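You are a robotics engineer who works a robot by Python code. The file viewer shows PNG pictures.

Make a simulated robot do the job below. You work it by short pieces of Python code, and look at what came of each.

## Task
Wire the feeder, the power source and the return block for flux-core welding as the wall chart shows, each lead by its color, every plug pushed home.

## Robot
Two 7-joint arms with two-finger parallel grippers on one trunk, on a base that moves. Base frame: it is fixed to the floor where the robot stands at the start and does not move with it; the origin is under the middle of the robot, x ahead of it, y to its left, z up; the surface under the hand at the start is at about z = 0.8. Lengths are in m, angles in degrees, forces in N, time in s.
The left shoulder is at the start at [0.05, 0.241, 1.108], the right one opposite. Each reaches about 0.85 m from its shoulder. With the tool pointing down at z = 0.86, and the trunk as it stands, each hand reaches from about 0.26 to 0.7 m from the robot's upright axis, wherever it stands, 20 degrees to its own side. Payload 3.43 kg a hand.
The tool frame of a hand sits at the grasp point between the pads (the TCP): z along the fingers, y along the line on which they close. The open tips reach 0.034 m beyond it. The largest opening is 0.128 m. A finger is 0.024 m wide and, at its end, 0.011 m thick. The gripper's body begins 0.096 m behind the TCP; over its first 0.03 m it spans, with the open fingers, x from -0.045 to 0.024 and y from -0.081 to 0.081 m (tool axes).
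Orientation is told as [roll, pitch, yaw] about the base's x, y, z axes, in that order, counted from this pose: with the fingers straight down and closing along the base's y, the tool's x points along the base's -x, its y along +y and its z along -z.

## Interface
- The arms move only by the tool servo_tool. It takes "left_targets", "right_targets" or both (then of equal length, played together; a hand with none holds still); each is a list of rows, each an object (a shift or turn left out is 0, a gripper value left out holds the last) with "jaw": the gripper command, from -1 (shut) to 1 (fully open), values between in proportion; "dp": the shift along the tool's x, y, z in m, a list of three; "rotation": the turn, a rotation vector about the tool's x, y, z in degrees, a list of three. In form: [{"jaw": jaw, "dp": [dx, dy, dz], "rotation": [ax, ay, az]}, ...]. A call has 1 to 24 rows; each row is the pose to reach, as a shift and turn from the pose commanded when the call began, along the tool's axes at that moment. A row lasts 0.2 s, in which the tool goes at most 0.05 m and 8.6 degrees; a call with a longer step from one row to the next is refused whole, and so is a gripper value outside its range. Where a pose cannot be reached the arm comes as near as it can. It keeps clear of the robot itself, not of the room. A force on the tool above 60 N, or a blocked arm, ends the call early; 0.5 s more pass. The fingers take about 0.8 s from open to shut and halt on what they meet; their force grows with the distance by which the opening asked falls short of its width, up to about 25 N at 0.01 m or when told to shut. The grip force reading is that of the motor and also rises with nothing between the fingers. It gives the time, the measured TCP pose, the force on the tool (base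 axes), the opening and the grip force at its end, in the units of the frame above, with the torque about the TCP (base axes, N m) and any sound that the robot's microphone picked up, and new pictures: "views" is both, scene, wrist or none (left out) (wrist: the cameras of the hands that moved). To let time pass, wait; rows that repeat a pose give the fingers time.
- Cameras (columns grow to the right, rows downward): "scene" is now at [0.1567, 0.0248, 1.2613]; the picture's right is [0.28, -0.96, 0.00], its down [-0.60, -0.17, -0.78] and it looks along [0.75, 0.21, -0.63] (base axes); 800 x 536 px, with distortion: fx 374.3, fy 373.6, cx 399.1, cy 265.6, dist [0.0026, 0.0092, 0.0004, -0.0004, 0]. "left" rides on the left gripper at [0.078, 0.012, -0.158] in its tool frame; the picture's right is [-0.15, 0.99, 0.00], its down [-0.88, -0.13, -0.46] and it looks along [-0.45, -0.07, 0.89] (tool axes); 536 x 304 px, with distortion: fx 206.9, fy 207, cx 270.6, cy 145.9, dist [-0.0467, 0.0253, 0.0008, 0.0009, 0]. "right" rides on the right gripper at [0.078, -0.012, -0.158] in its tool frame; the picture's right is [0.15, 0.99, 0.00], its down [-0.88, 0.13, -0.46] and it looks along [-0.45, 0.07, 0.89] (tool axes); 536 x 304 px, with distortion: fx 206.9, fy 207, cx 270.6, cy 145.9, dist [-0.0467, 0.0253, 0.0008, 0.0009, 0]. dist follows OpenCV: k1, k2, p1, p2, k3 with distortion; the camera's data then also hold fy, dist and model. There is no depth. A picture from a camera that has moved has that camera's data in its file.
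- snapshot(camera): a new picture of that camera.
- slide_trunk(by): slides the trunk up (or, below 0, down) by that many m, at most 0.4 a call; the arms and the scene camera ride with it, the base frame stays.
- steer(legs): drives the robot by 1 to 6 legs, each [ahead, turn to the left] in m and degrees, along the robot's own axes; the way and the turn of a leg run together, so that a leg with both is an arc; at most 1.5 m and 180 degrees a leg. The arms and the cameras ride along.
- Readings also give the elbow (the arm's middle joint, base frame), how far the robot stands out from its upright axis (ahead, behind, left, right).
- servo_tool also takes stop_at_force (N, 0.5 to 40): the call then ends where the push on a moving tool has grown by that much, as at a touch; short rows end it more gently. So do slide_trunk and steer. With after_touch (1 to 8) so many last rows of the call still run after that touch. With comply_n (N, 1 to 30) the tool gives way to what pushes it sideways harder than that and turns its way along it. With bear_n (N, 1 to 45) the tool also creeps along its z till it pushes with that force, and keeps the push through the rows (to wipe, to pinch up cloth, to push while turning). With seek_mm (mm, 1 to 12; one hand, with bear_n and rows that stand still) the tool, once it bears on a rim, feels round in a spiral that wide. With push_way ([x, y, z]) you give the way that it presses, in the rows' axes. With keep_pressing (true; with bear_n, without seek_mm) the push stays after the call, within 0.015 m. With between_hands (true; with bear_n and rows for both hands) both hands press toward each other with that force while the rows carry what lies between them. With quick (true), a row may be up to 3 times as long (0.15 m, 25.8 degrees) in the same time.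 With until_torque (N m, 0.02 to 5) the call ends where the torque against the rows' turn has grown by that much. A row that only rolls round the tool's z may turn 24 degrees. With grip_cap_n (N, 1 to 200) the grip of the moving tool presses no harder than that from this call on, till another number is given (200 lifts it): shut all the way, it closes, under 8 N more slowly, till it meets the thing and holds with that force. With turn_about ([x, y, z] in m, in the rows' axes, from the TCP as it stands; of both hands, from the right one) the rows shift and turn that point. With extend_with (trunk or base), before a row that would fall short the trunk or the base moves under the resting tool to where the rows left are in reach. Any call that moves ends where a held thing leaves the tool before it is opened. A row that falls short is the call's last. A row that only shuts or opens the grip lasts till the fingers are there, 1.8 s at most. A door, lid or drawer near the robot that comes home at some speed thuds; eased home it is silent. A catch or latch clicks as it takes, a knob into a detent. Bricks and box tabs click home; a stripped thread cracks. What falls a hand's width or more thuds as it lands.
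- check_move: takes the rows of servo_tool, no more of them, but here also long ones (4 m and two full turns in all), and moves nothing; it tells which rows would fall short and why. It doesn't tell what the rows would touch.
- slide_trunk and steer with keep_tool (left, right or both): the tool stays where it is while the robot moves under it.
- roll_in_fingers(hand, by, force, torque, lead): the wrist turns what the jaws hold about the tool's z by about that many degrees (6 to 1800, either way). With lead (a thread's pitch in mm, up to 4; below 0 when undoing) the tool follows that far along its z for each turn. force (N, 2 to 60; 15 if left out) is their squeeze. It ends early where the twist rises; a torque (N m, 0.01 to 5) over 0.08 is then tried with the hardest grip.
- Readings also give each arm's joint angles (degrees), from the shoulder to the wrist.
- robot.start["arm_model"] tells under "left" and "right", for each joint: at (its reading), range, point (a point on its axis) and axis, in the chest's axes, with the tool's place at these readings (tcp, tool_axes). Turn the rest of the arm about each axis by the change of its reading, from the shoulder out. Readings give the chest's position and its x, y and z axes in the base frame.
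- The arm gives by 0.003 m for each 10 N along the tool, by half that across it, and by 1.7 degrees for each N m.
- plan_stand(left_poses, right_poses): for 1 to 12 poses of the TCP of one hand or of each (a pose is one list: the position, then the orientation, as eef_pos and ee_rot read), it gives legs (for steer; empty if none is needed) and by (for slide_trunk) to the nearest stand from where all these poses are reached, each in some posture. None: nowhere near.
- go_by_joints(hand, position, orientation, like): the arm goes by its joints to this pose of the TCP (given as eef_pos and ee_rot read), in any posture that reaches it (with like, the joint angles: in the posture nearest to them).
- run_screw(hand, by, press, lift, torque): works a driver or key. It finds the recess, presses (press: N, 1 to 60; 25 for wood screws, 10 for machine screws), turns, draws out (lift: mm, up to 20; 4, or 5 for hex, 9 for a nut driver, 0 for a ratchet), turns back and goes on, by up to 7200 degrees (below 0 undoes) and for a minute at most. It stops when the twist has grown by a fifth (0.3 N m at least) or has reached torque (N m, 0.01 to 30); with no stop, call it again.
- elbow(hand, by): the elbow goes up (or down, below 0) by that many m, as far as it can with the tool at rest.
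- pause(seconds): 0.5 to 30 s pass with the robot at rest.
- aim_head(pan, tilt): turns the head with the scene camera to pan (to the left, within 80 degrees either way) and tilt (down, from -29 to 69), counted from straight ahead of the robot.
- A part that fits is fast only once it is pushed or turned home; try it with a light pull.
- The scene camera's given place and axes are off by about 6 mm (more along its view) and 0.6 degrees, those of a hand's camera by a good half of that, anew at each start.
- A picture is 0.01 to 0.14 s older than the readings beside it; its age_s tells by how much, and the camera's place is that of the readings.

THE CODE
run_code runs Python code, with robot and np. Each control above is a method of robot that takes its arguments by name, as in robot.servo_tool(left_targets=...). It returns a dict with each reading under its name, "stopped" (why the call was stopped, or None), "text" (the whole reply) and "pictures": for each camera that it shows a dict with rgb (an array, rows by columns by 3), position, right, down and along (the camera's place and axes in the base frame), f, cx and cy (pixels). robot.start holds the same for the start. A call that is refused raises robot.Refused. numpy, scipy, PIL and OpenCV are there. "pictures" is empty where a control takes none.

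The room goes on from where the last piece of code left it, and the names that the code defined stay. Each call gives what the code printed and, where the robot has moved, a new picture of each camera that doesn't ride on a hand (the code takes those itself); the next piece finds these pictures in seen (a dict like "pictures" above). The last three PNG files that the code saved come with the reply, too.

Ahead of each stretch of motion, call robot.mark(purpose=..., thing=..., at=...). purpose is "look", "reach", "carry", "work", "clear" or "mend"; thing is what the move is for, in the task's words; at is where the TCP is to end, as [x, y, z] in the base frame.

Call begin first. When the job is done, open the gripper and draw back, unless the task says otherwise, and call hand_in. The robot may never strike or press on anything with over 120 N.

Request:
begin()

```text
The code runs in /workdir/runs/start0.
clock: 0.0
left_eef_pos: [0.2621, 0.2641, 1.2018]
left_ee_rot: [0.0, 0.0, 0.1]
left_ft_force: [-0.1, 0.0, -0.6]
left_moment: [0.02, 0.03, 0.02]
left_width: 0.1281
left_gripper_force: 0.0
left_joint angles: [1.7, 132.9, 45.0, 107.6, -31.5, 107.9, -134.4]
left_elbow: [0.0574, 0.4566, 1.332]
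right_eef_pos: [0.435, -0.0665, 1.1307]
right_ee_rot: [0.0, -0.1, 0.1]
right_ft_force: [0.2, 0.6, 0.4]
right_moment: [-0.04, 0.0, 0.02]
right_width: 0.1281
right_gripper_force: 0.1
right_joint angles: [113.3, 16.9, -74.1, 79.3, -70.4, 115.2, -110.0]
right_elbow: [0.326, -0.3139, 1.2334]
trunk travel left (down, up): [-0.28, 0.121]
robot x, y, heading: [0.0013, -0.0024, -0.1]
stands out: [0.48, 0.28, 0.533, 0.382]
chest position: [-0.0005, -0.0003, 1.1089]
chest axes: [[1.0, 0.0, 0.0], [0.0, 1.0, 0.0], [0.0, 0.0, 1.0]]
head pan, tilt: [16.0, 39.0]
at 0 s; pictures: scene
```

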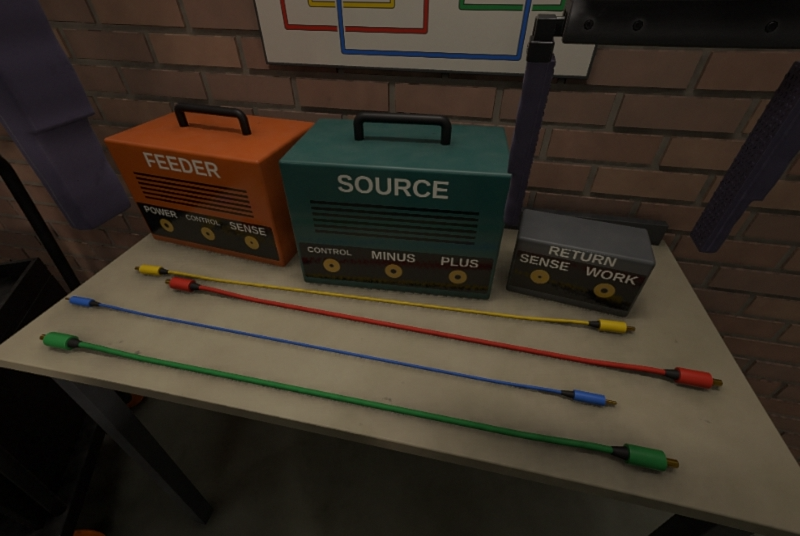

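```python
from PIL import Image
import cv2, json
print(robot.start.keys())
print(robot.start['arm_model'])
P0=robot.start['pictures']['scene']
print({k:v for k,v in P0.items() if k!='rgb'})
Image.fromarray(P0['rgb']).save('s0.png')
robot.mark(purpose='look',thing='wall chart',at=[0.435,-0.0665,1.1307])
r=robot.aim_head(pan=16,tilt=5)
print(r['text'])
P1=r['pictures']['scene']
```

```text
dict_keys(['stopped', 'text', 'clock', 'left_eef_pos', 'left_ee_rot', 'left_ft_force', 'left_moment', 'left_width', 'left_gripper_force', 'left_joint angles', 'left_elbow', 'right_eef_pos', 'right_ee_rot', 'right_ft_force', 'right_moment', 'right_width', 'right_gripper_force', 'right_joint angles', 'right_elbow', 'trunk travel left (down, up)', 'robot x, y, heading', 'stands out', 'chest position', 'chest axes', 'head pan, tilt', 'pictures', 'arm_model'])
{'left': {'at': [1.66, 132.87, 44.99, 107.58, -31.55, 107.9, -134.37], 'range': [[-66.0, 170.0], [-23.0, 147.0], [-147.0, 147.0], [2.0, 144.0], [-164.0, 164.0], [-115.0, 115.0], [-172.0, 172.0]], 'point': [[0.05, 0.1767, 0.0], [0.05, 0.2411, 0.0], [0.0482, 0.3093, 0.0632], [0.0577, 0.4587, 0.2216], [0.1254, 0.4045, 0.2674], [0.2612, 0.2658, 0.3302], [0.2613, 0.2658, 0.2752]], 'axis': [[0.0, -1.0, 0.0], [0.9996, 0.0, 0.0289], [0.0197, -0.7329, -0.6801], [0.7217, 0.4812, -0.4977], [-0.6656, 0.6799, -0.3078], [0.7145, 0.6996, 0.0001], [-0.0004, 0.0002, 1.0]], 'slides': [False, False, False, False, False, False, False], 'tcp': [0.2613, 0.2658, 0.0942], 'tool_axes': [[-1.0, -0.0005, -0.0004], [-0.0005, 1.0, -0.0003], [0.0004, -0.0002, -1.0]]}, 'right': {'at': [113.27, 16.95, -74.14, 79.32, -70.35, 115.16, -110.04], 'range': [[-66.0, 170.0], [-23.0, 147.0], [-147.0, 147.0], [2.0, 144.0], [-164.0, 164.0], [-115.0, 115.0], [-172.0, 172.0]], 'point':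 [[0.05, -0.1768, 0.0], [0.05, -0.2412, 0.0], [0.1317, -0.2683, 0.0351], [0.3254, -0.3131, 0.1244], [0.3719, -0.2406, 0.1713], [0.4351, -0.0672, 0.2582], [0.4351, -0.0672, 0.2032]], 'axis': [[0.0, -1.0, 0.0], [0.3951, 0.0, -0.9186], [0.8787, -0.2915, 0.3779], [-0.4532, -0.2615, 0.8522], [0.3099, 0.8501, 0.4257], [-0.9395, 0.3425, 0.0], [0.0002, 0.0006, -1.0]], 'slides': [False, False, False, False, False, False, False], 'tcp': [0.4351, -0.0671, 0.0222], 'tool_axes': [[-1.0, -0.0002, -0.0002], [-0.0002, 1.0, 0.0006], [0.0002, 0.0006, -1.0]]}}
{'position': array([0.1567, 0.0248, 1.2613]), 'right': array([ 0.2755, -0.9613,  0.    ]), 'down': array([-0.6044, -0.1732, -0.7777]), 'along': array([ 0.7476,  0.2142, -0.6287]), 'f': 374.3, 'cx': 399.1, 'cy': 265.6, 'fy': 373.6, 'dist': array([ 0.0026,  0.0092,  0.0004, -0.0004,  0.    ]), 'model': 'radial', 'age_s': 0.033}
clock: 1.4
left_eef_pos: [0.2621, 0.2641, 1.2018]
left_ee_rot: [0.0, 0.0, 0.1]
left_ft_force: [-0.1, 1.0, 0.5]
left_moment: [-0.03, 0.02, -0.02]
left_width: 0.1281
left_gripper_force: 0.1
left_joint angles: [1.7, 132.9, 45.0, 107.6, -31.5, 107.9, -134.4]
left_elbow: [0.0574, 0.4566, 1.332]
right_eef_pos: [0.435, -0.0664, 1.1307]
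right_ee_rot: [0.0, -0.1, 0.1]
right_ft_force: [1.3, 0.1, 0.0]
right_moment: [0.03, 0.0, -0.02]
right_width: 0.1281
right_gripper_force: 0.0
right_joint angles: [113.3, 16.9, -74.1, 79.3, -70.4, 115.2, -110.0]
right_elbow: [0.326, -0.3139, 1.2334]
trunk travel left (down, up): [-0.28, 0.121]
robot x, y, heading: [0.0013, -0.0024, -0.1]
stands out: [0.48, 0.28, 0.533, 0.382]
chest position: [-0.0005, -0.0003, 1.1089]
chest axes: [[1.0, 0.0, 0.0], [0.0, 1.0, 0.0], [0.0, 0.0, 1.0]]
head pan, tilt: [16.0, 5.0]
at 1 s; pictures: scene, s0.png
```

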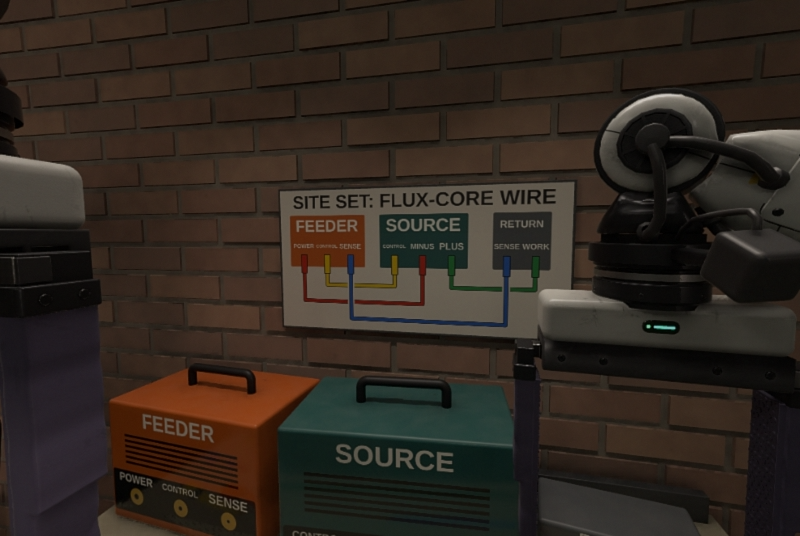

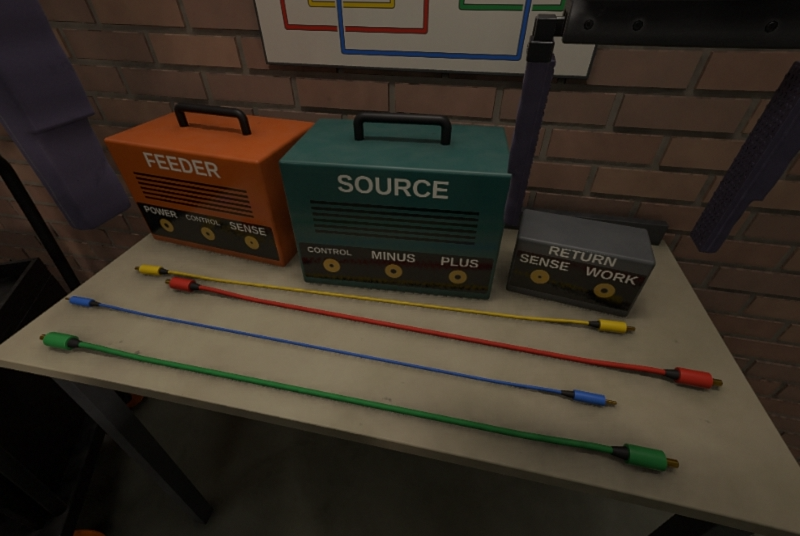

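```python
def crop(P,box,s=4,name='c.png',gain=1.0):
    a=P['rgb'] if isinstance(P,dict) else P
    im=Image.fromarray(np.clip(a.astype(float)*gain,0,255).astype(np.uint8)).crop(box)
    im=im.resize((int(im.width*s),int(im.height*s)),Image.BICUBIC); 
    if name: im.save(name)
    return im
crop(P1,(270,170,590,350),4,'chart.png',1.8)
L0=robot.snapshot(camera='left')['pictures']['left']
R0=robot.snapshot(camera='right')['pictures']['right']
crop(L0,(0,0,536,304),2,'l.png',1.3);crop(R0,(0,0,536,304),2,'r.png',1.3)
for p in (P1,L0,R0): print({k:v for k,v in p.items() if k!='rgb'})
```

```text
{'position': array([0.1638, 0.0269, 1.3187]), 'right': array([ 0.2755, -0.9613,  0.    ]), 'down': array([-0.0831, -0.0238, -0.9963]), 'along': array([ 0.9577,  0.2745, -0.0864]), 'f': 374.3, 'cx': 399.1, 'cy': 265.6, 'fy': 373.6, 'dist': array([ 0.0026,  0.0092,  0.0004, -0.0004,  0.    ]), 'model': 'radial', 'age_s': 0.028}
{'position': array([0.1836, 0.2773, 1.3608]), 'right': array([ 0.1467,  0.9892, -0.001 ]), 'down': array([ 0.8809, -0.1302,  0.4549]), 'along': array([ 0.4499, -0.0676, -0.8905]), 'f': 206.9, 'cx': 270.6, 'cy': 145.9, 'fy': 207.0, 'dist': array([-0.0467,  0.0253,  0.0008,  0.0009,  0.    ]), 'model': 'radial', 'age_s': 0.028}
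{'position': array([ 0.3565, -0.0785,  1.2889]), 'right': array([-0.1476,  0.9891,  0.0011]), 'down': array([0.8805, 0.1308, 0.4557]), 'along': array([ 0.4506,  0.0683, -0.8902]), 'f': 206.9, 'cx': 270.6, 'cy': 145.9, 'fy': 207.0, 'dist': array([-0.0467,  0.0253,  0.0008,  0.0009,  0.    ]), 'model': 'radial', 'age_s': 0.024}
at 1 s; pictures: chart.png, l.png, r.png
```

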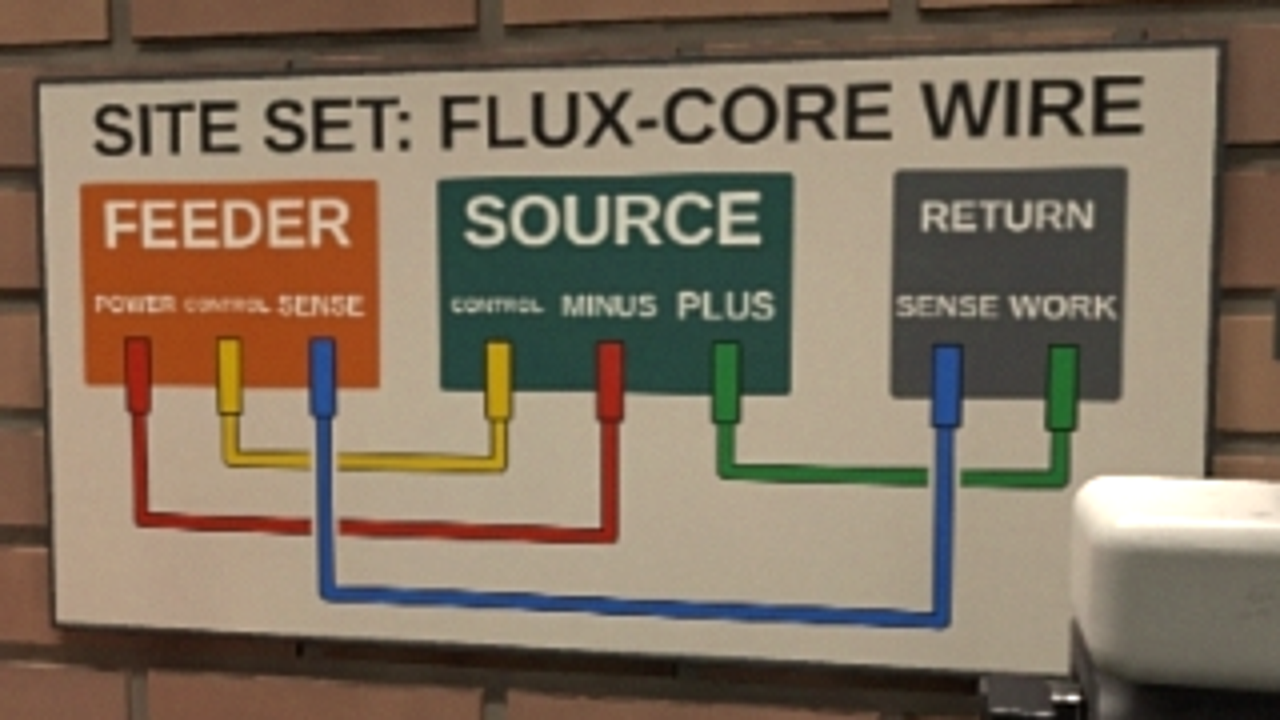

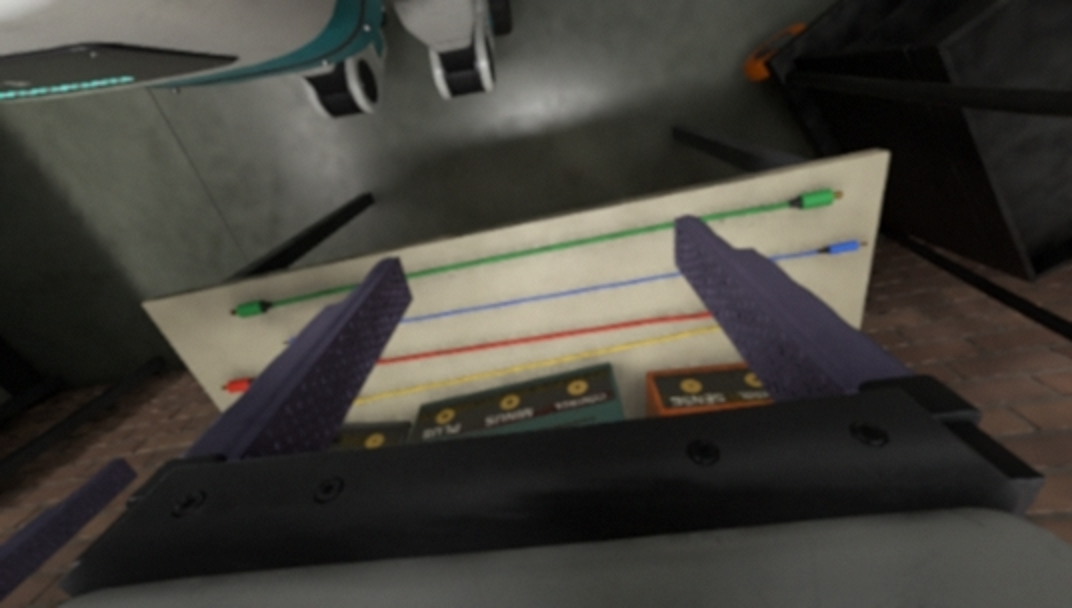

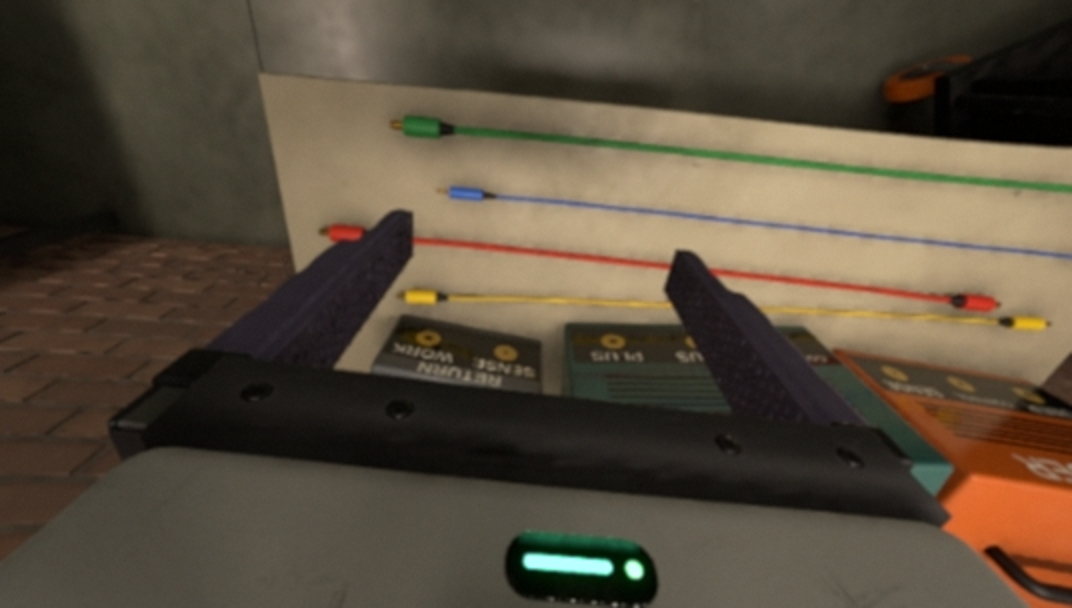

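```python
crop(P0,(20,180,320,380),4,'a.png',1.8)
crop(P0,(280,220,520,320),5,'b.png',2.0)
crop(P0,(490,200,740,490),4,'c.png',1.8)
```

```text
at 1 s; pictures: a.png, b.png, c.png
```

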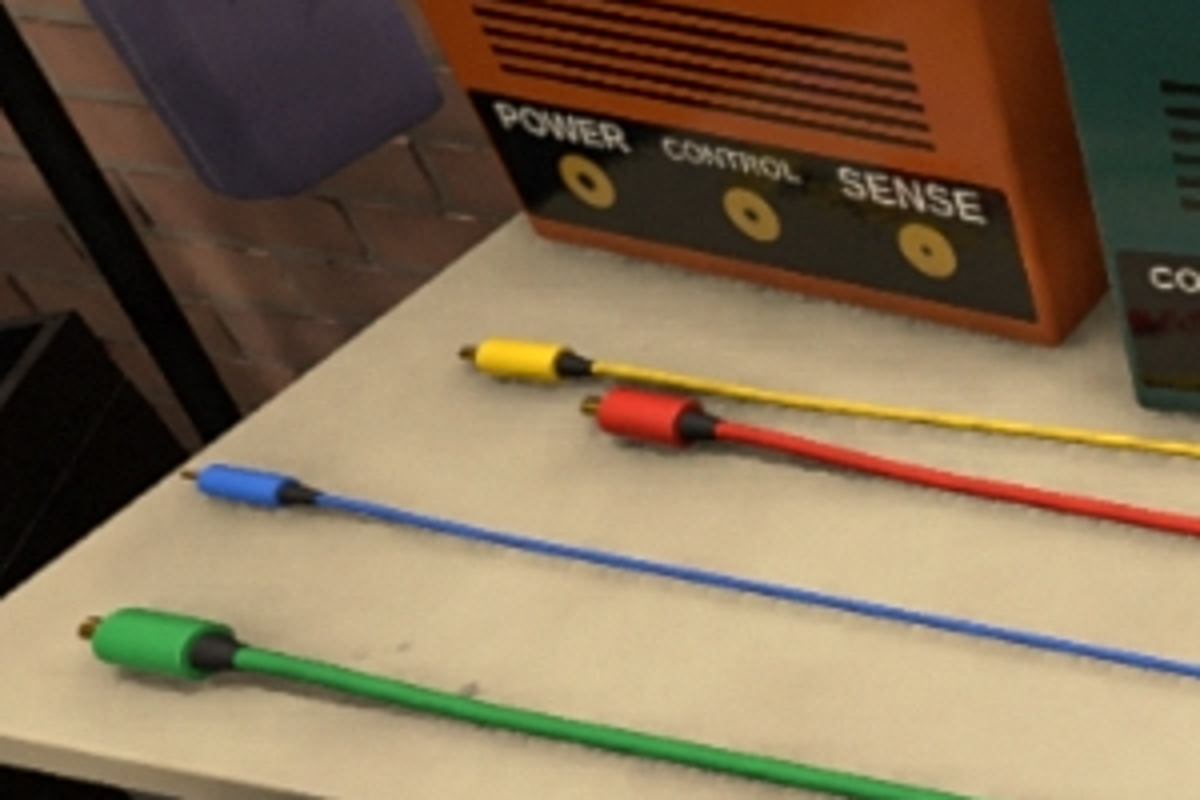

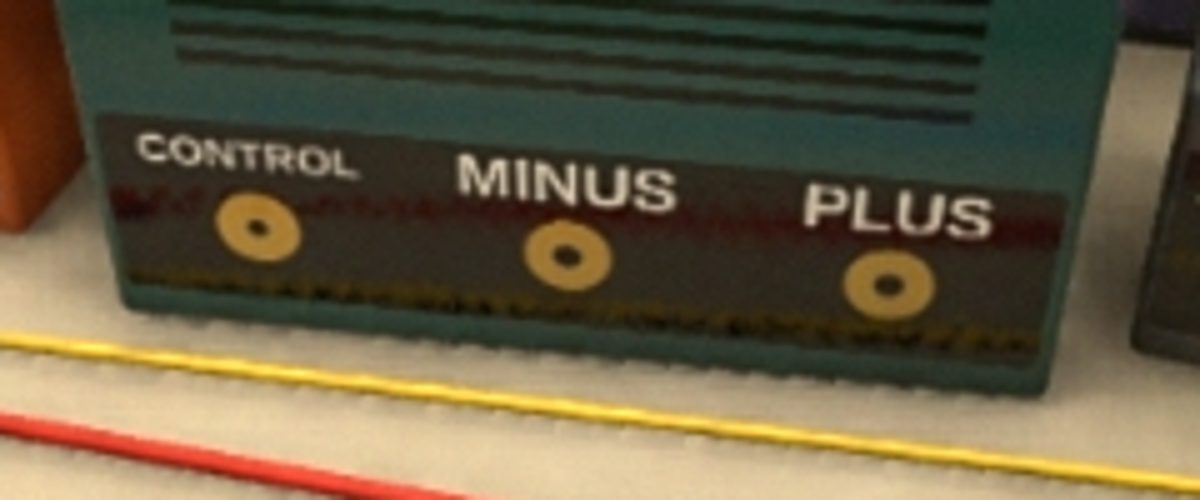

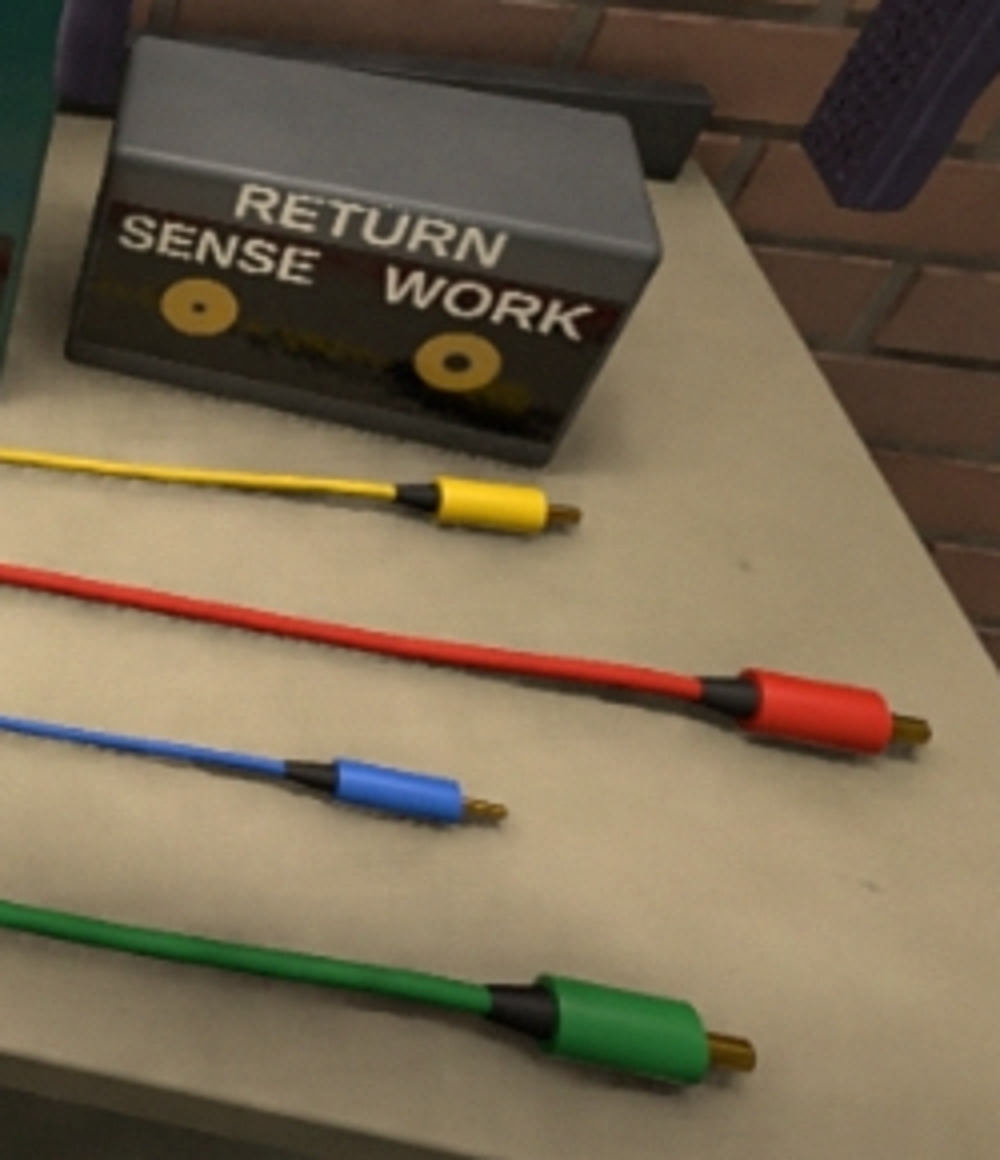

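```python
from scipy.spatial.transform import Rotation as Rot, Slerp
from scipy.optimize import least_squares
np.set_printoptions(precision=4,suppress=True,linewidth=160)
def K(P): return np.array([[P['f'],0,P['cx']],[0,P.get('fy',P['f']),P['cy']],[0,0,1.]])
def camR(P):
    M=np.array([P['right'],P['down'],P['along']]).T
    u,s,v=np.linalg.svd(M); return u@v
def ray(P,uv):
    n=cv2.undistortPointsIter(np.array([[uv]],float),K(P),np.array(P['dist'],float),None,None,(3,50,1e-9))[0,0]
    d=camR(P)@np.array([n[0],n[1],1]); return np.array(P['position'],float),d/np.linalg.norm(d)
def proj(P,X):
    X=np.atleast_2d(np.array(X,float)); c=(X-P['position'])@camR(P)
    uv,_=cv2.projectPoints(c,np.zeros(3),np.zeros(3),K(P),np.array(P['dist'],float)); 
    return uv[:,0].squeeze()
def onz(P,uv,z):
    o,d=ray(P,uv); return o+d*(z-o[2])/d[2]
def onplane(P,uv,p,n):
    o,d=ray(P,uv); return o+d*((np.array(p)-o)@n)/(d@n)
def tri(obs):
    A=np.zeros((3,3));b=np.zeros(3)
    for P,uv in obs:
        o,d=ray(P,uv);M=np.eye(3)-np.outer(d,d);A+=M;b+=M@o
    X=np.linalg.solve(A,b)
    return X,[np.round(proj(P,X)-uv,1) for P,uv in obs]
crop(L0,(100,70,460,230),4,'l.png',1.3);crop(R0,(140,40,536,220),4,'r.png',1.3)
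crop(P1,(100,440,300,536),5,'c.png',2)
```

```text
at 1 s; pictures: l.png, r.png, c.png
```

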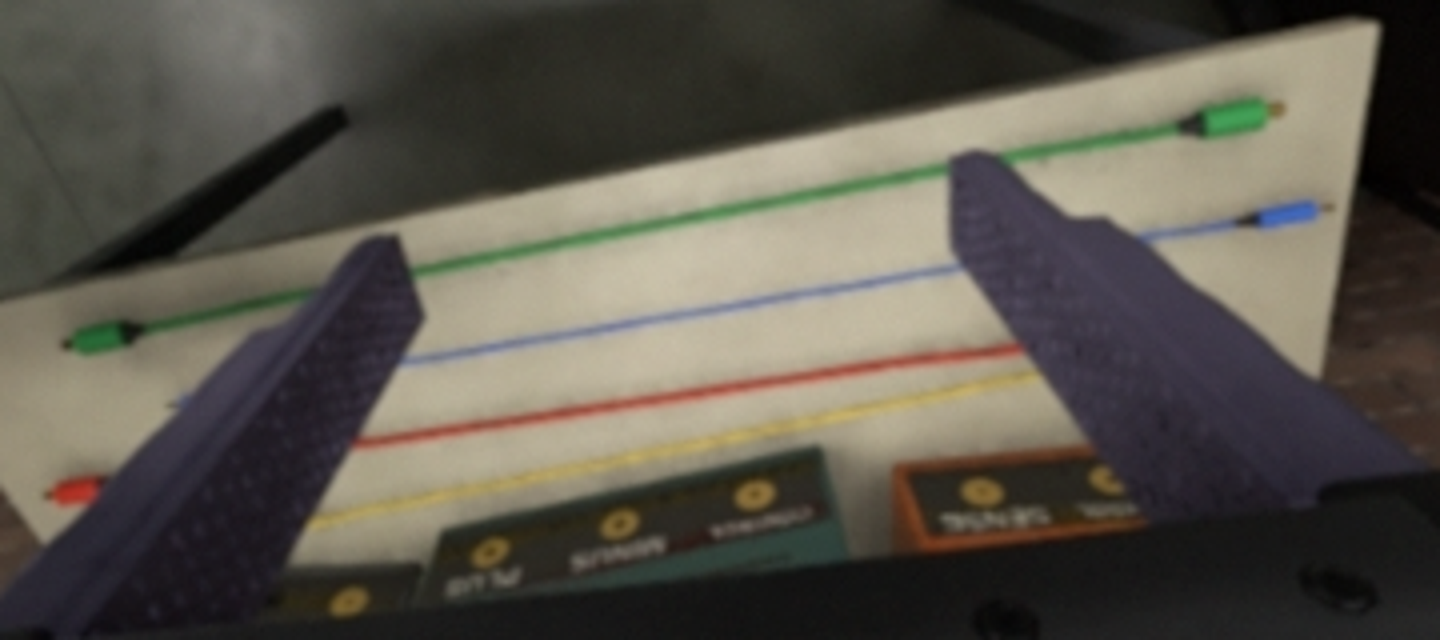

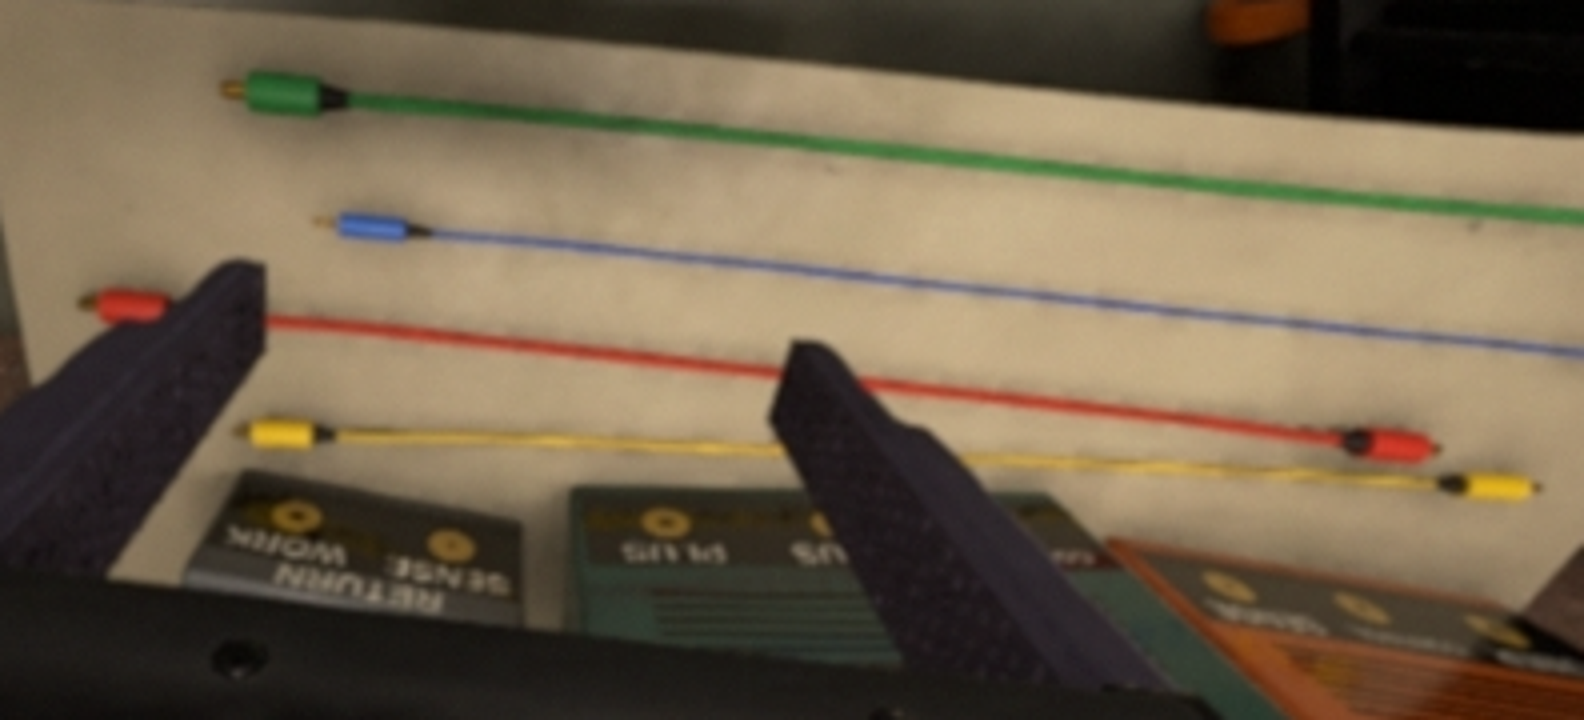

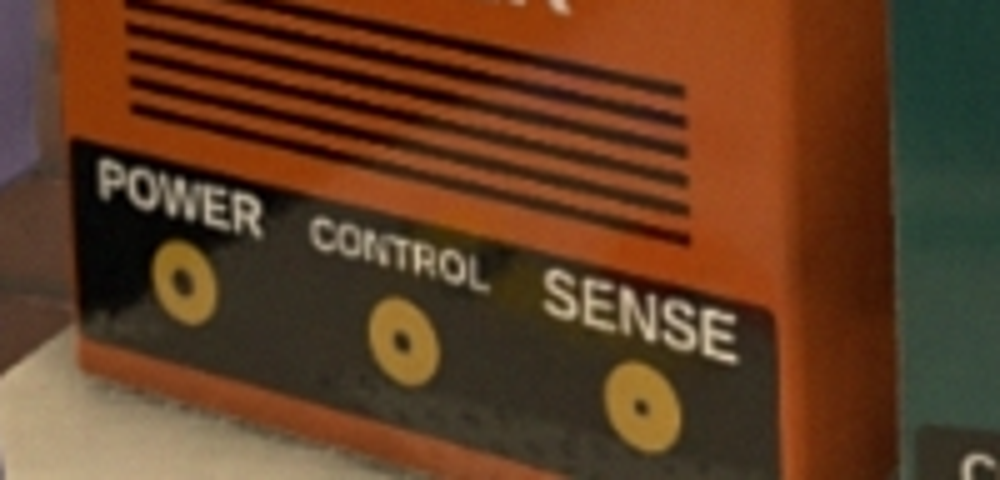

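```python
def cp(x0,y0,s): return lambda u,v:np.array([x0+u/s-0.5,y0+v/s-0.5])
a=cp(20,180,4);b=cp(280,220,5);c=cp(490,200,4);l=cp(100,70,4);rr=cp(140,40,4);p1=cp(100,440,5)
obs={
'F_POWER':[(P0,a(587,182)),(P1,p1(184,283)),(R0,rr(1495,631))],
'F_CONTROL':[(P0,a(751,214)),(P1,p1(403,342)),(R0,rr(1360,607))],
'F_SENSE':[(P0,a(927,250)),(P1,p1(642,407)),(R0,rr(1228,586)),(L0,l(982,491))],
'S_CONTROL':[(P0,b(258,228)),(L0,l(755,494))],
'S_MINUS':[(P0,b(568,257)),(L0,l(620,524))],
'S_PLUS':[(P0,b(889,286)),(L0,l(490,552)),(R0,rr(666,522))],
'R_SENSE':[(P0,c(199,307)),(L0,l(349,601)),(R0,rr(451,545))],
'R_WORK':[(P0,c(457,362)),(R0,rr(296,516))],
'yL':[(P0,a(517,360)),(R0,rr(1497,487))],
'rL':[(P0,a(647,416)),(R0,rr(1397,446))],
'bL':[(P0,a(243,485)),(L0,l(1287,214))],
'gL':[(P0,a(158,642)),(L0,l(1234,117))],
'yR':[(P0,c(491,505)),(R0,rr(282,433))],
'rR':[(P0,c(820,711)),(R0,rr(132,305)),(L0,l(78,491))],
'bR':[(P0,c(398,792)),(R0,rr(372,226))],
'gR':[(P0,c(627,1028)),(R0,rr(283,94)),(L0,l(98,338))],
'Sbl':[(P0,b(125,308)),(L0,l(820,446))],
'Sbr':[(P0,b(1047,397)),(L0,l(442,527)),(R0,rr(572,487))],
'Rbr':[(P0,c(545,466)),(R0,rr(246,469))],
'Rbl':[(P0,c(66,356)),(R0,rr(522,521)),(L0,l(420,564))],
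'Fbr':[(P0,a(1055,345)),(L0,l(895,464)),(R0,rr(1110,538))],
}
X0={}
for k,o in obs.items():
    X0[k],e=tri(o);print(k,X0[k],e)
```

```text
F_POWER [0.6383 0.6443 0.8533] [array([0.9, 0.1]), array([-0.8,  2.4]), array([1.7, 1.2])]
F_CONTROL [0.6328 0.543  0.8555] [array([1.2, 0.5]), array([-0.6,  2.7]), array([2.1, 1.6])]
F_SENSE [0.6296 0.444  0.8568] [array([1.4, 0.1]), array([-0. ,  2.6]), array([2. , 1.8]), array([-0. , -0.6])]
S_CONTROL [0.5985 0.2698 0.8663] [array([ 0.5, -0.8]), array([ 0.1, -0.5])]
S_MINUS [0.6096 0.1638 0.8694] [array([ 0.6, -1.1]), array([ 0.2, -0.6])]
S_PLUS [0.6272 0.0552 0.8642] [array([3.6, 0.7]), array([ 0.4, -0.9]), array([1.9, 1.2])]
R_SENSE [ 0.6608 -0.0733  0.868 ] [array([4.6, 0.6]), array([ 0.5, -0.8]), array([2.1, 1.2])]
R_WORK [ 0.6576 -0.1699  0.8625] [array([4.2, 2. ]), array([2.3, 1.3])]
yL [0.5457 0.619  0.8156] [array([0.7, 0.8]), array([0.9, 0.4])]
rL [0.5239 0.5262 0.8222] [array([0.6, 0.8]), array([0.8, 0.4])]
bL [0.4509 0.6731 0.8116] [array([ 0.1, -0. ]), array([ 0., -0.])]
gL [0.3737 0.6231 0.8135] [array([-0.6,  0.5]), array([-0.1,  0.4])]
yR [ 0.6216 -0.1891  0.825 ] [array([4. , 1.9]), array([2.1, 1.1])]
rR [ 0.5388 -0.2706  0.844 ] [array([7. , 0.8]), array([2.4, 0.5]), array([ 0.7, -0.2])]
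bR [ 0.4817 -0.1419  0.8234] [array([4.2, 2.4]), array([2. , 1.2])]
gR [ 0.4124 -0.1902  0.8396] [array([7.3, 2.3]), array([ 1.9, -0.5]), array([1.4, 0.6])]
Sbl [0.5966 0.3262 0.8188] [array([ 0.6, -1. ]), array([ 0.1, -0.6])]
Sbr [ 0.6371 -0.0002  0.8187] [array([2.8, 1.1]), array([ 0.2, -0.3]), array([1.5, 0.8])]
Rbr [ 0.653  -0.2135  0.8224] [array([3.5, 1.6]), array([1.8, 0.9])]
Rbl [ 0.6677 -0.0278  0.8234] [array([4. , 0.7]), array([2. , 1.6]), array([ 0.3, -1.1])]
Fbr [0.6282 0.3862 0.8125] [array([1.4, 0.6]), array([-0.1, -0.8]), array([1.2, 1.2])]
at 1 s; pictures: none, as the robot has not moved
```

```python
robot.mark(purpose='look',thing='leads and sockets',at=[0.435,-0.0665,1.1307])
r=robot.aim_head(pan=20,tilt=46)
P2=robot.snapshot(camera='scene')['pictures']['scene']
AM=robot.start['arm_model']
def fk(h,q,full=False):
    m=AM[h];R=np.eye(3);t=np.zeros(3);pts=[]
    for i in range(7):
        p=np.array(m['point'][i]);ax=np.array(m['axis'][i]);ax=ax/np.linalg.norm(ax)
        pts.append(R@p+t)
        Ri=Rot.from_rotvec(ax*np.radians(q[i]-m['at'][i])).as_matrix()
        t=R@(p-Ri@p)+t;R=R@Ri
    T=np.array(m['tool_axes']).T
    if full: return R@np.array(m['tcp'])+t,R@T,pts
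    return R@np.array(m['tcp'])+t,R@T
def Rtool(psi,th):
    p,t=np.radians([psi,th]);a_=np.array([np.cos(p),np.sin(p),0]);Z=np.array([0,0,1.])
    z=np.sin(t)*a_-np.cos(t)*Z;x=-np.cos(t)*a_-np.sin(t)*Z
    return np.array([x,np.cross(z,x),z]).T
RD=np.diag([-1.,1,-1])
def rpy2R(e): return Rot.from_euler('xyz',e,degrees=True).as_matrix()@RD
def R2rpy(R): return Rot.from_matrix(R@RD.T).as_euler('xyz',degrees=True)
for h in ('left','right'):
    for e in (2,10,20,30,40,60):
        q=list(AM[h]['at']);q[3]=e;_,_,pts=fk(h,q,True);print(h,e,np.linalg.norm(pts[5]-pts[1]))
print(R2rpy(Rtool(90,30)),R2rpy(Rtool(0,30)))
for uv in [(0,345),(0,362),(400,453),(760,530),(663,238),(800,482),(152,233)]: print(uv,onz(P0,uv,0.805))
```

```text
left 2 0.6106580879628486
left 10 0.6112182876703837
left 20 0.6077331943570684
left 30 0.5996241482473009
left 40 0.586952916324388
left 60 0.5483440183082572
right 2 0.6105903862969007
right 10 0.6111573194294185
right 20 0.6076810524649863
right 30 0.5995812247967969
right 40 0.5869195329981368
right 60 0.5483303862039556
[  0. -30.  90.] [  0. -30.   0.]
(0, 345) [0.3485 0.7092 0.805 ]
(0, 362) [0.3256 0.6759 0.805 ]
(400, 453) [0.3564 0.0809 0.805 ]
(760, 530) [ 0.387  -0.2935  0.805 ]
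(663, 238) [ 0.9442 -0.3338  0.805 ]
(800, 482) [ 0.453  -0.3559  0.805 ]
(152, 233) [0.6603 0.7257 0.805 ]
at 3 s; pictures: scene
```

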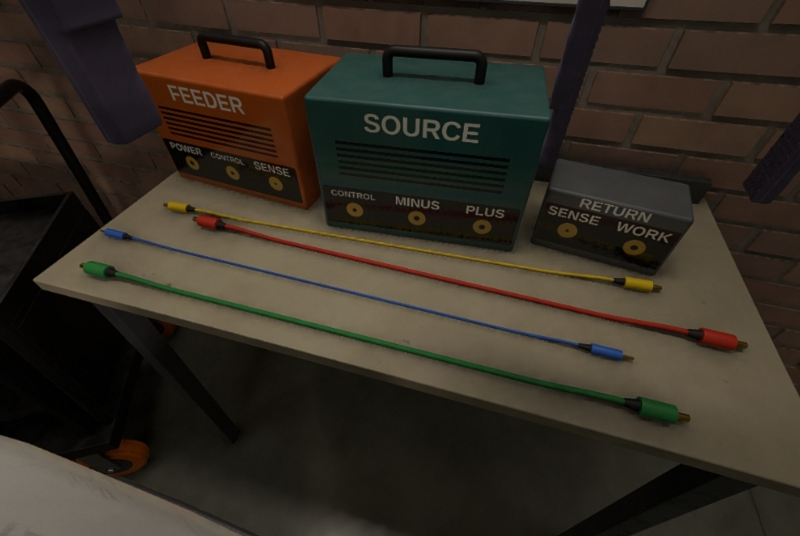

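```python
TH=30
def ik(h,p,R,q0,w=0.02):
    rg=np.array(AM[h]['range']);mid=rg.mean(1);half=(rg[:,1]-rg[:,0])/2
    def f(q):
        pp,RR=fk(h,q)
        return np.r_[(pp-p)*100,Rot.from_matrix(RR@R.T).as_rotvec()*30,w*((q-mid)/half)**3]
    s=least_squares(f,np.clip(q0,rg[:,0]+1,rg[:,1]-1),bounds=(rg[:,0],rg[:,1]),max_nfev=40)
    return s.x,np.linalg.norm(s.fun[:6]),np.minimum(s.x-rg[:,0],rg[:,1]-s.x).min()
keys={'left':[('bL',96),('F_SENSE',-3),('rL',95),('F_POWER',-3),('yL',96),('F_CONTROL',-3),('gL',94),('S_PLUS',7)],
'right':[('yR',-84),('S_CONTROL',7),('rR',-87),('S_MINUS',7),('bR',-88),('R_SENSE',-4),('gR',-86),('R_WORK',-4)]}
def wristd(stand,th=TH):
    x,y,hd,z=stand;Rb=Rot.from_euler('z',hd,degrees=True).as_matrix();out=[]
    for h in keys:
        sh=np.array([x,y,z])+Rb@np.array(AM[h]['point'][1])
        for k,psi in keys[h]:
            R=Rtool(psi,th);p=X0[k].copy()
            if '_' in k: p[0]-=0.025;p[2]=0.855
            else: p[2]=0.815
            p=p-0.025*R[:,2]
            out.append(np.linalg.norm(p-0.236*R[:,2]-sh))
    return np.round(out,2)
print([k for h in keys for k,_ in keys[h]])
for st in [(0,0,0,1.109),(0.05,0,0,1.109),(0.08,0.003,4,1.109),(0.1,0.01,8,1.109),(0.04,0.2,3,1.109),(0.04,0.2,3,1.2)]:
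    print(st,wristd(st))
print(robot.plan_stand(left_poses=[list(X0[k]+[-0.03,0,0.02])+list(R2rpy(Rtool(psi,TH))) for k,psi in keys['left']],right_poses=[list(X0[k]+[-0.03*('_' in k),0,0.02])+list(R2rpy(Rtool(psi,TH))) for k,psi in keys['right']])['text'])
crop(P0,(660,40,800,270),4,'a.png',3);crop(P0,(0,0,160,240),4,'b.png',3)
```

```text
['bL', 'F_SENSE', 'rL', 'F_POWER', 'yL', 'F_CONTROL', 'gL', 'S_PLUS', 'yR', 'S_CONTROL', 'rR', 'S_MINUS', 'bR', 'R_SENSE', 'gR', 'R_WORK']
(0, 0, 0, 1.109) [0.52 0.47 0.51 0.6  0.57 0.53 0.42 0.47 0.59 0.63 0.5  0.56 0.49 0.49 0.4  0.46]
(0.05, 0, 0, 1.109) [0.48 0.43 0.47 0.56 0.53 0.49 0.38 0.42 0.54 0.6  0.45 0.53 0.45 0.44 0.36 0.41]
(0.08, 0.003, 4, 1.109) [0.46 0.42 0.45 0.55 0.51 0.47 0.37 0.42 0.5  0.57 0.4  0.49 0.4  0.4  0.32 0.36]
(0.1, 0.01, 8, 1.109) [0.46 0.41 0.45 0.54 0.51 0.47 0.36 0.42 0.46 0.54 0.36 0.46 0.37 0.36 0.28 0.33]
(0.04, 0.2, 3, 1.109) [0.41 0.4  0.47 0.46 0.49 0.42 0.32 0.57 0.51 0.45 0.45 0.4  0.38 0.4  0.31 0.42]
(0.04, 0.2, 3, 1.2) [0.43 0.41 0.49 0.47 0.51 0.43 0.35 0.58 0.53 0.46 0.47 0.42 0.41 0.42 0.34 0.43]
legs: [[0.0, 45.0], [0.2121, 0.0], [0.0, -45.0]]
by: 0.1
at 3 s; pictures: scene, a.png, b.png
```

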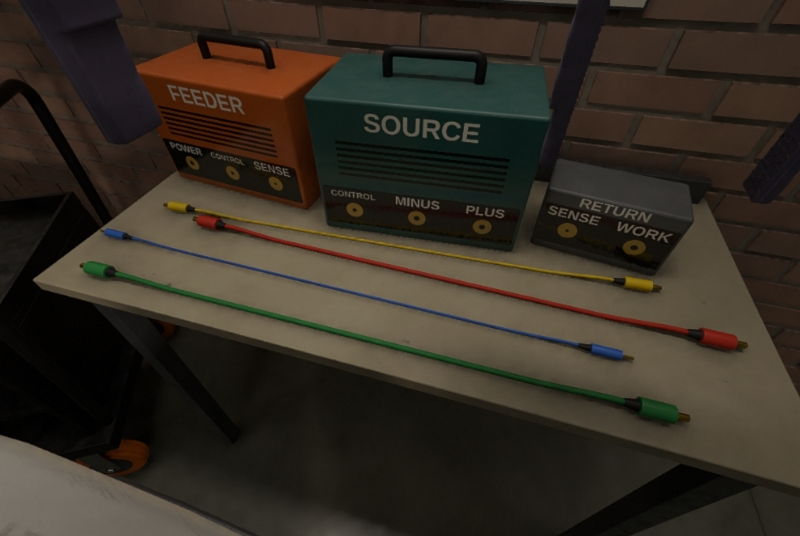

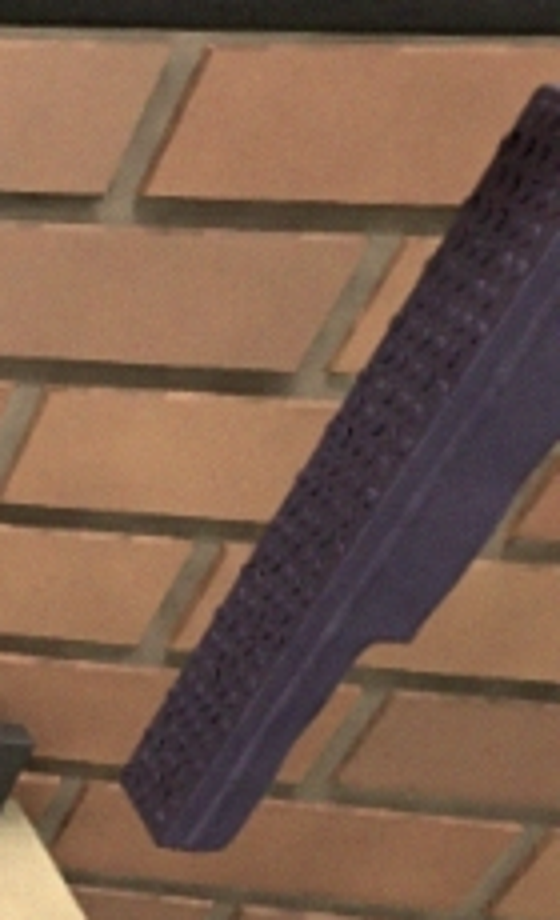

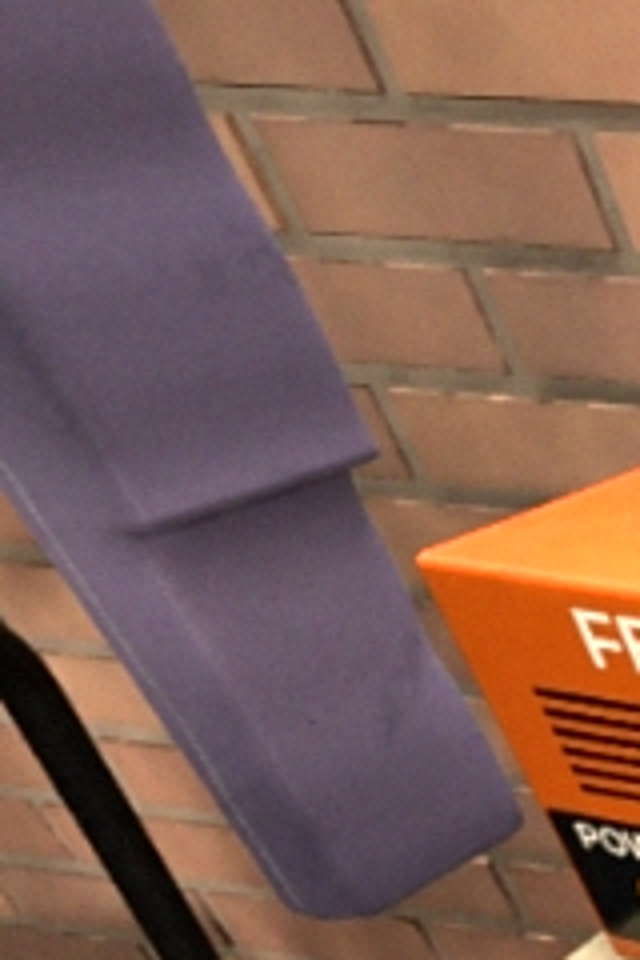

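```python
from PIL import ImageDraw
def overlay(P,box,s,pts=(),lines=(),name='o.png',gain=1.5):
    im=crop(P,box,s,None,gain);d=ImageDraw.Draw(im)
    T=lambda X:(np.atleast_2d(proj(P,X))+0.5-np.array(box[:2]))*s
    for X in pts:
        u,v=T(X)[0];d.ellipse([u-2,v-2,u+2,v+2],outline=(0,255,255))
    for Ln in lines:
        d.line([tuple(x) for x in T(Ln)],fill=(255,0,255),width=1)
    if name: im.save(name)
    return im
st=robot.start
pR=np.array(st['right_eef_pos']);RR=rpy2R(st['right_ee_rot'])
def rect(z,x0,x1,y0,y1): return np.array([[x0,y0,z],[x1,y0,z],[x1,y1,z],[x0,y1,z],[x0,y0,z]])
overlay(P1,(480,70,800,536),2.5,lines=[pR+rect(z,-.045,.024,-.081,.081)@RR.T for z in(-.096,-.126)],pts=[pR+RR@[0.078,-0.012,-0.158],pR+RR@[0,0,-0.236]],name='a.png',gain=3)
overlay(P0,(480,0,800,280),4,lines=[pR+rect(.034,-.012,.012,s*.064,s*.075)@RR.T for s in(-1,1)]+[pR+rect(z,-.045,.024,-.081,.081)@RR.T for z in(-.096,)],name='b.png',gain=3)
for uv in [(540,375),(540,300),(515,345),(590,260),(712,265),(715,245),(597,140)]:
    print(uv,RR.T@(onplane(P1,uv,pR+RR@[0.015,0,0],RR[:,0])-pR))
# block heights
nR=np.array([np.cos(np.radians(-4)),np.sin(np.radians(-4)),0])
for uv in [c(545,466),c(660,250),c(66,356),c(115,152),c(457,362),c(199,307)]: print(onplane(P0,uv,onz(P0,c(545,466),0.81),nR))
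print(onz(P0,c(491,505),0.82),onz(P0,c(66,356),0.81))
```

```text
(540, 375) [ 0.015   0.0702 -0.0948]
(540, 300) [ 0.015   0.0717 -0.1448]
(515, 345) [ 0.015   0.0864 -0.1137]
(590, 260) [ 0.015   0.0434 -0.1714]
(712, 265) [ 0.015  -0.0198 -0.1698]
(715, 245) [ 0.015  -0.0205 -0.1813]
(597, 140) [ 0.015   0.0425 -0.2441]
[ 0.6693 -0.2153  0.81  ]
[ 0.6694 -0.2141  0.9229]
[ 0.6828 -0.0225  0.8105]
[ 0.6828 -0.0223  0.9207]
[ 0.6725 -0.1687  0.8532]
[ 0.6795 -0.0697  0.8531]
[ 0.6294 -0.1862  0.82  ] [ 0.6833 -0.0225  0.81  ]
at 3 s; pictures: a.png, b.png
```

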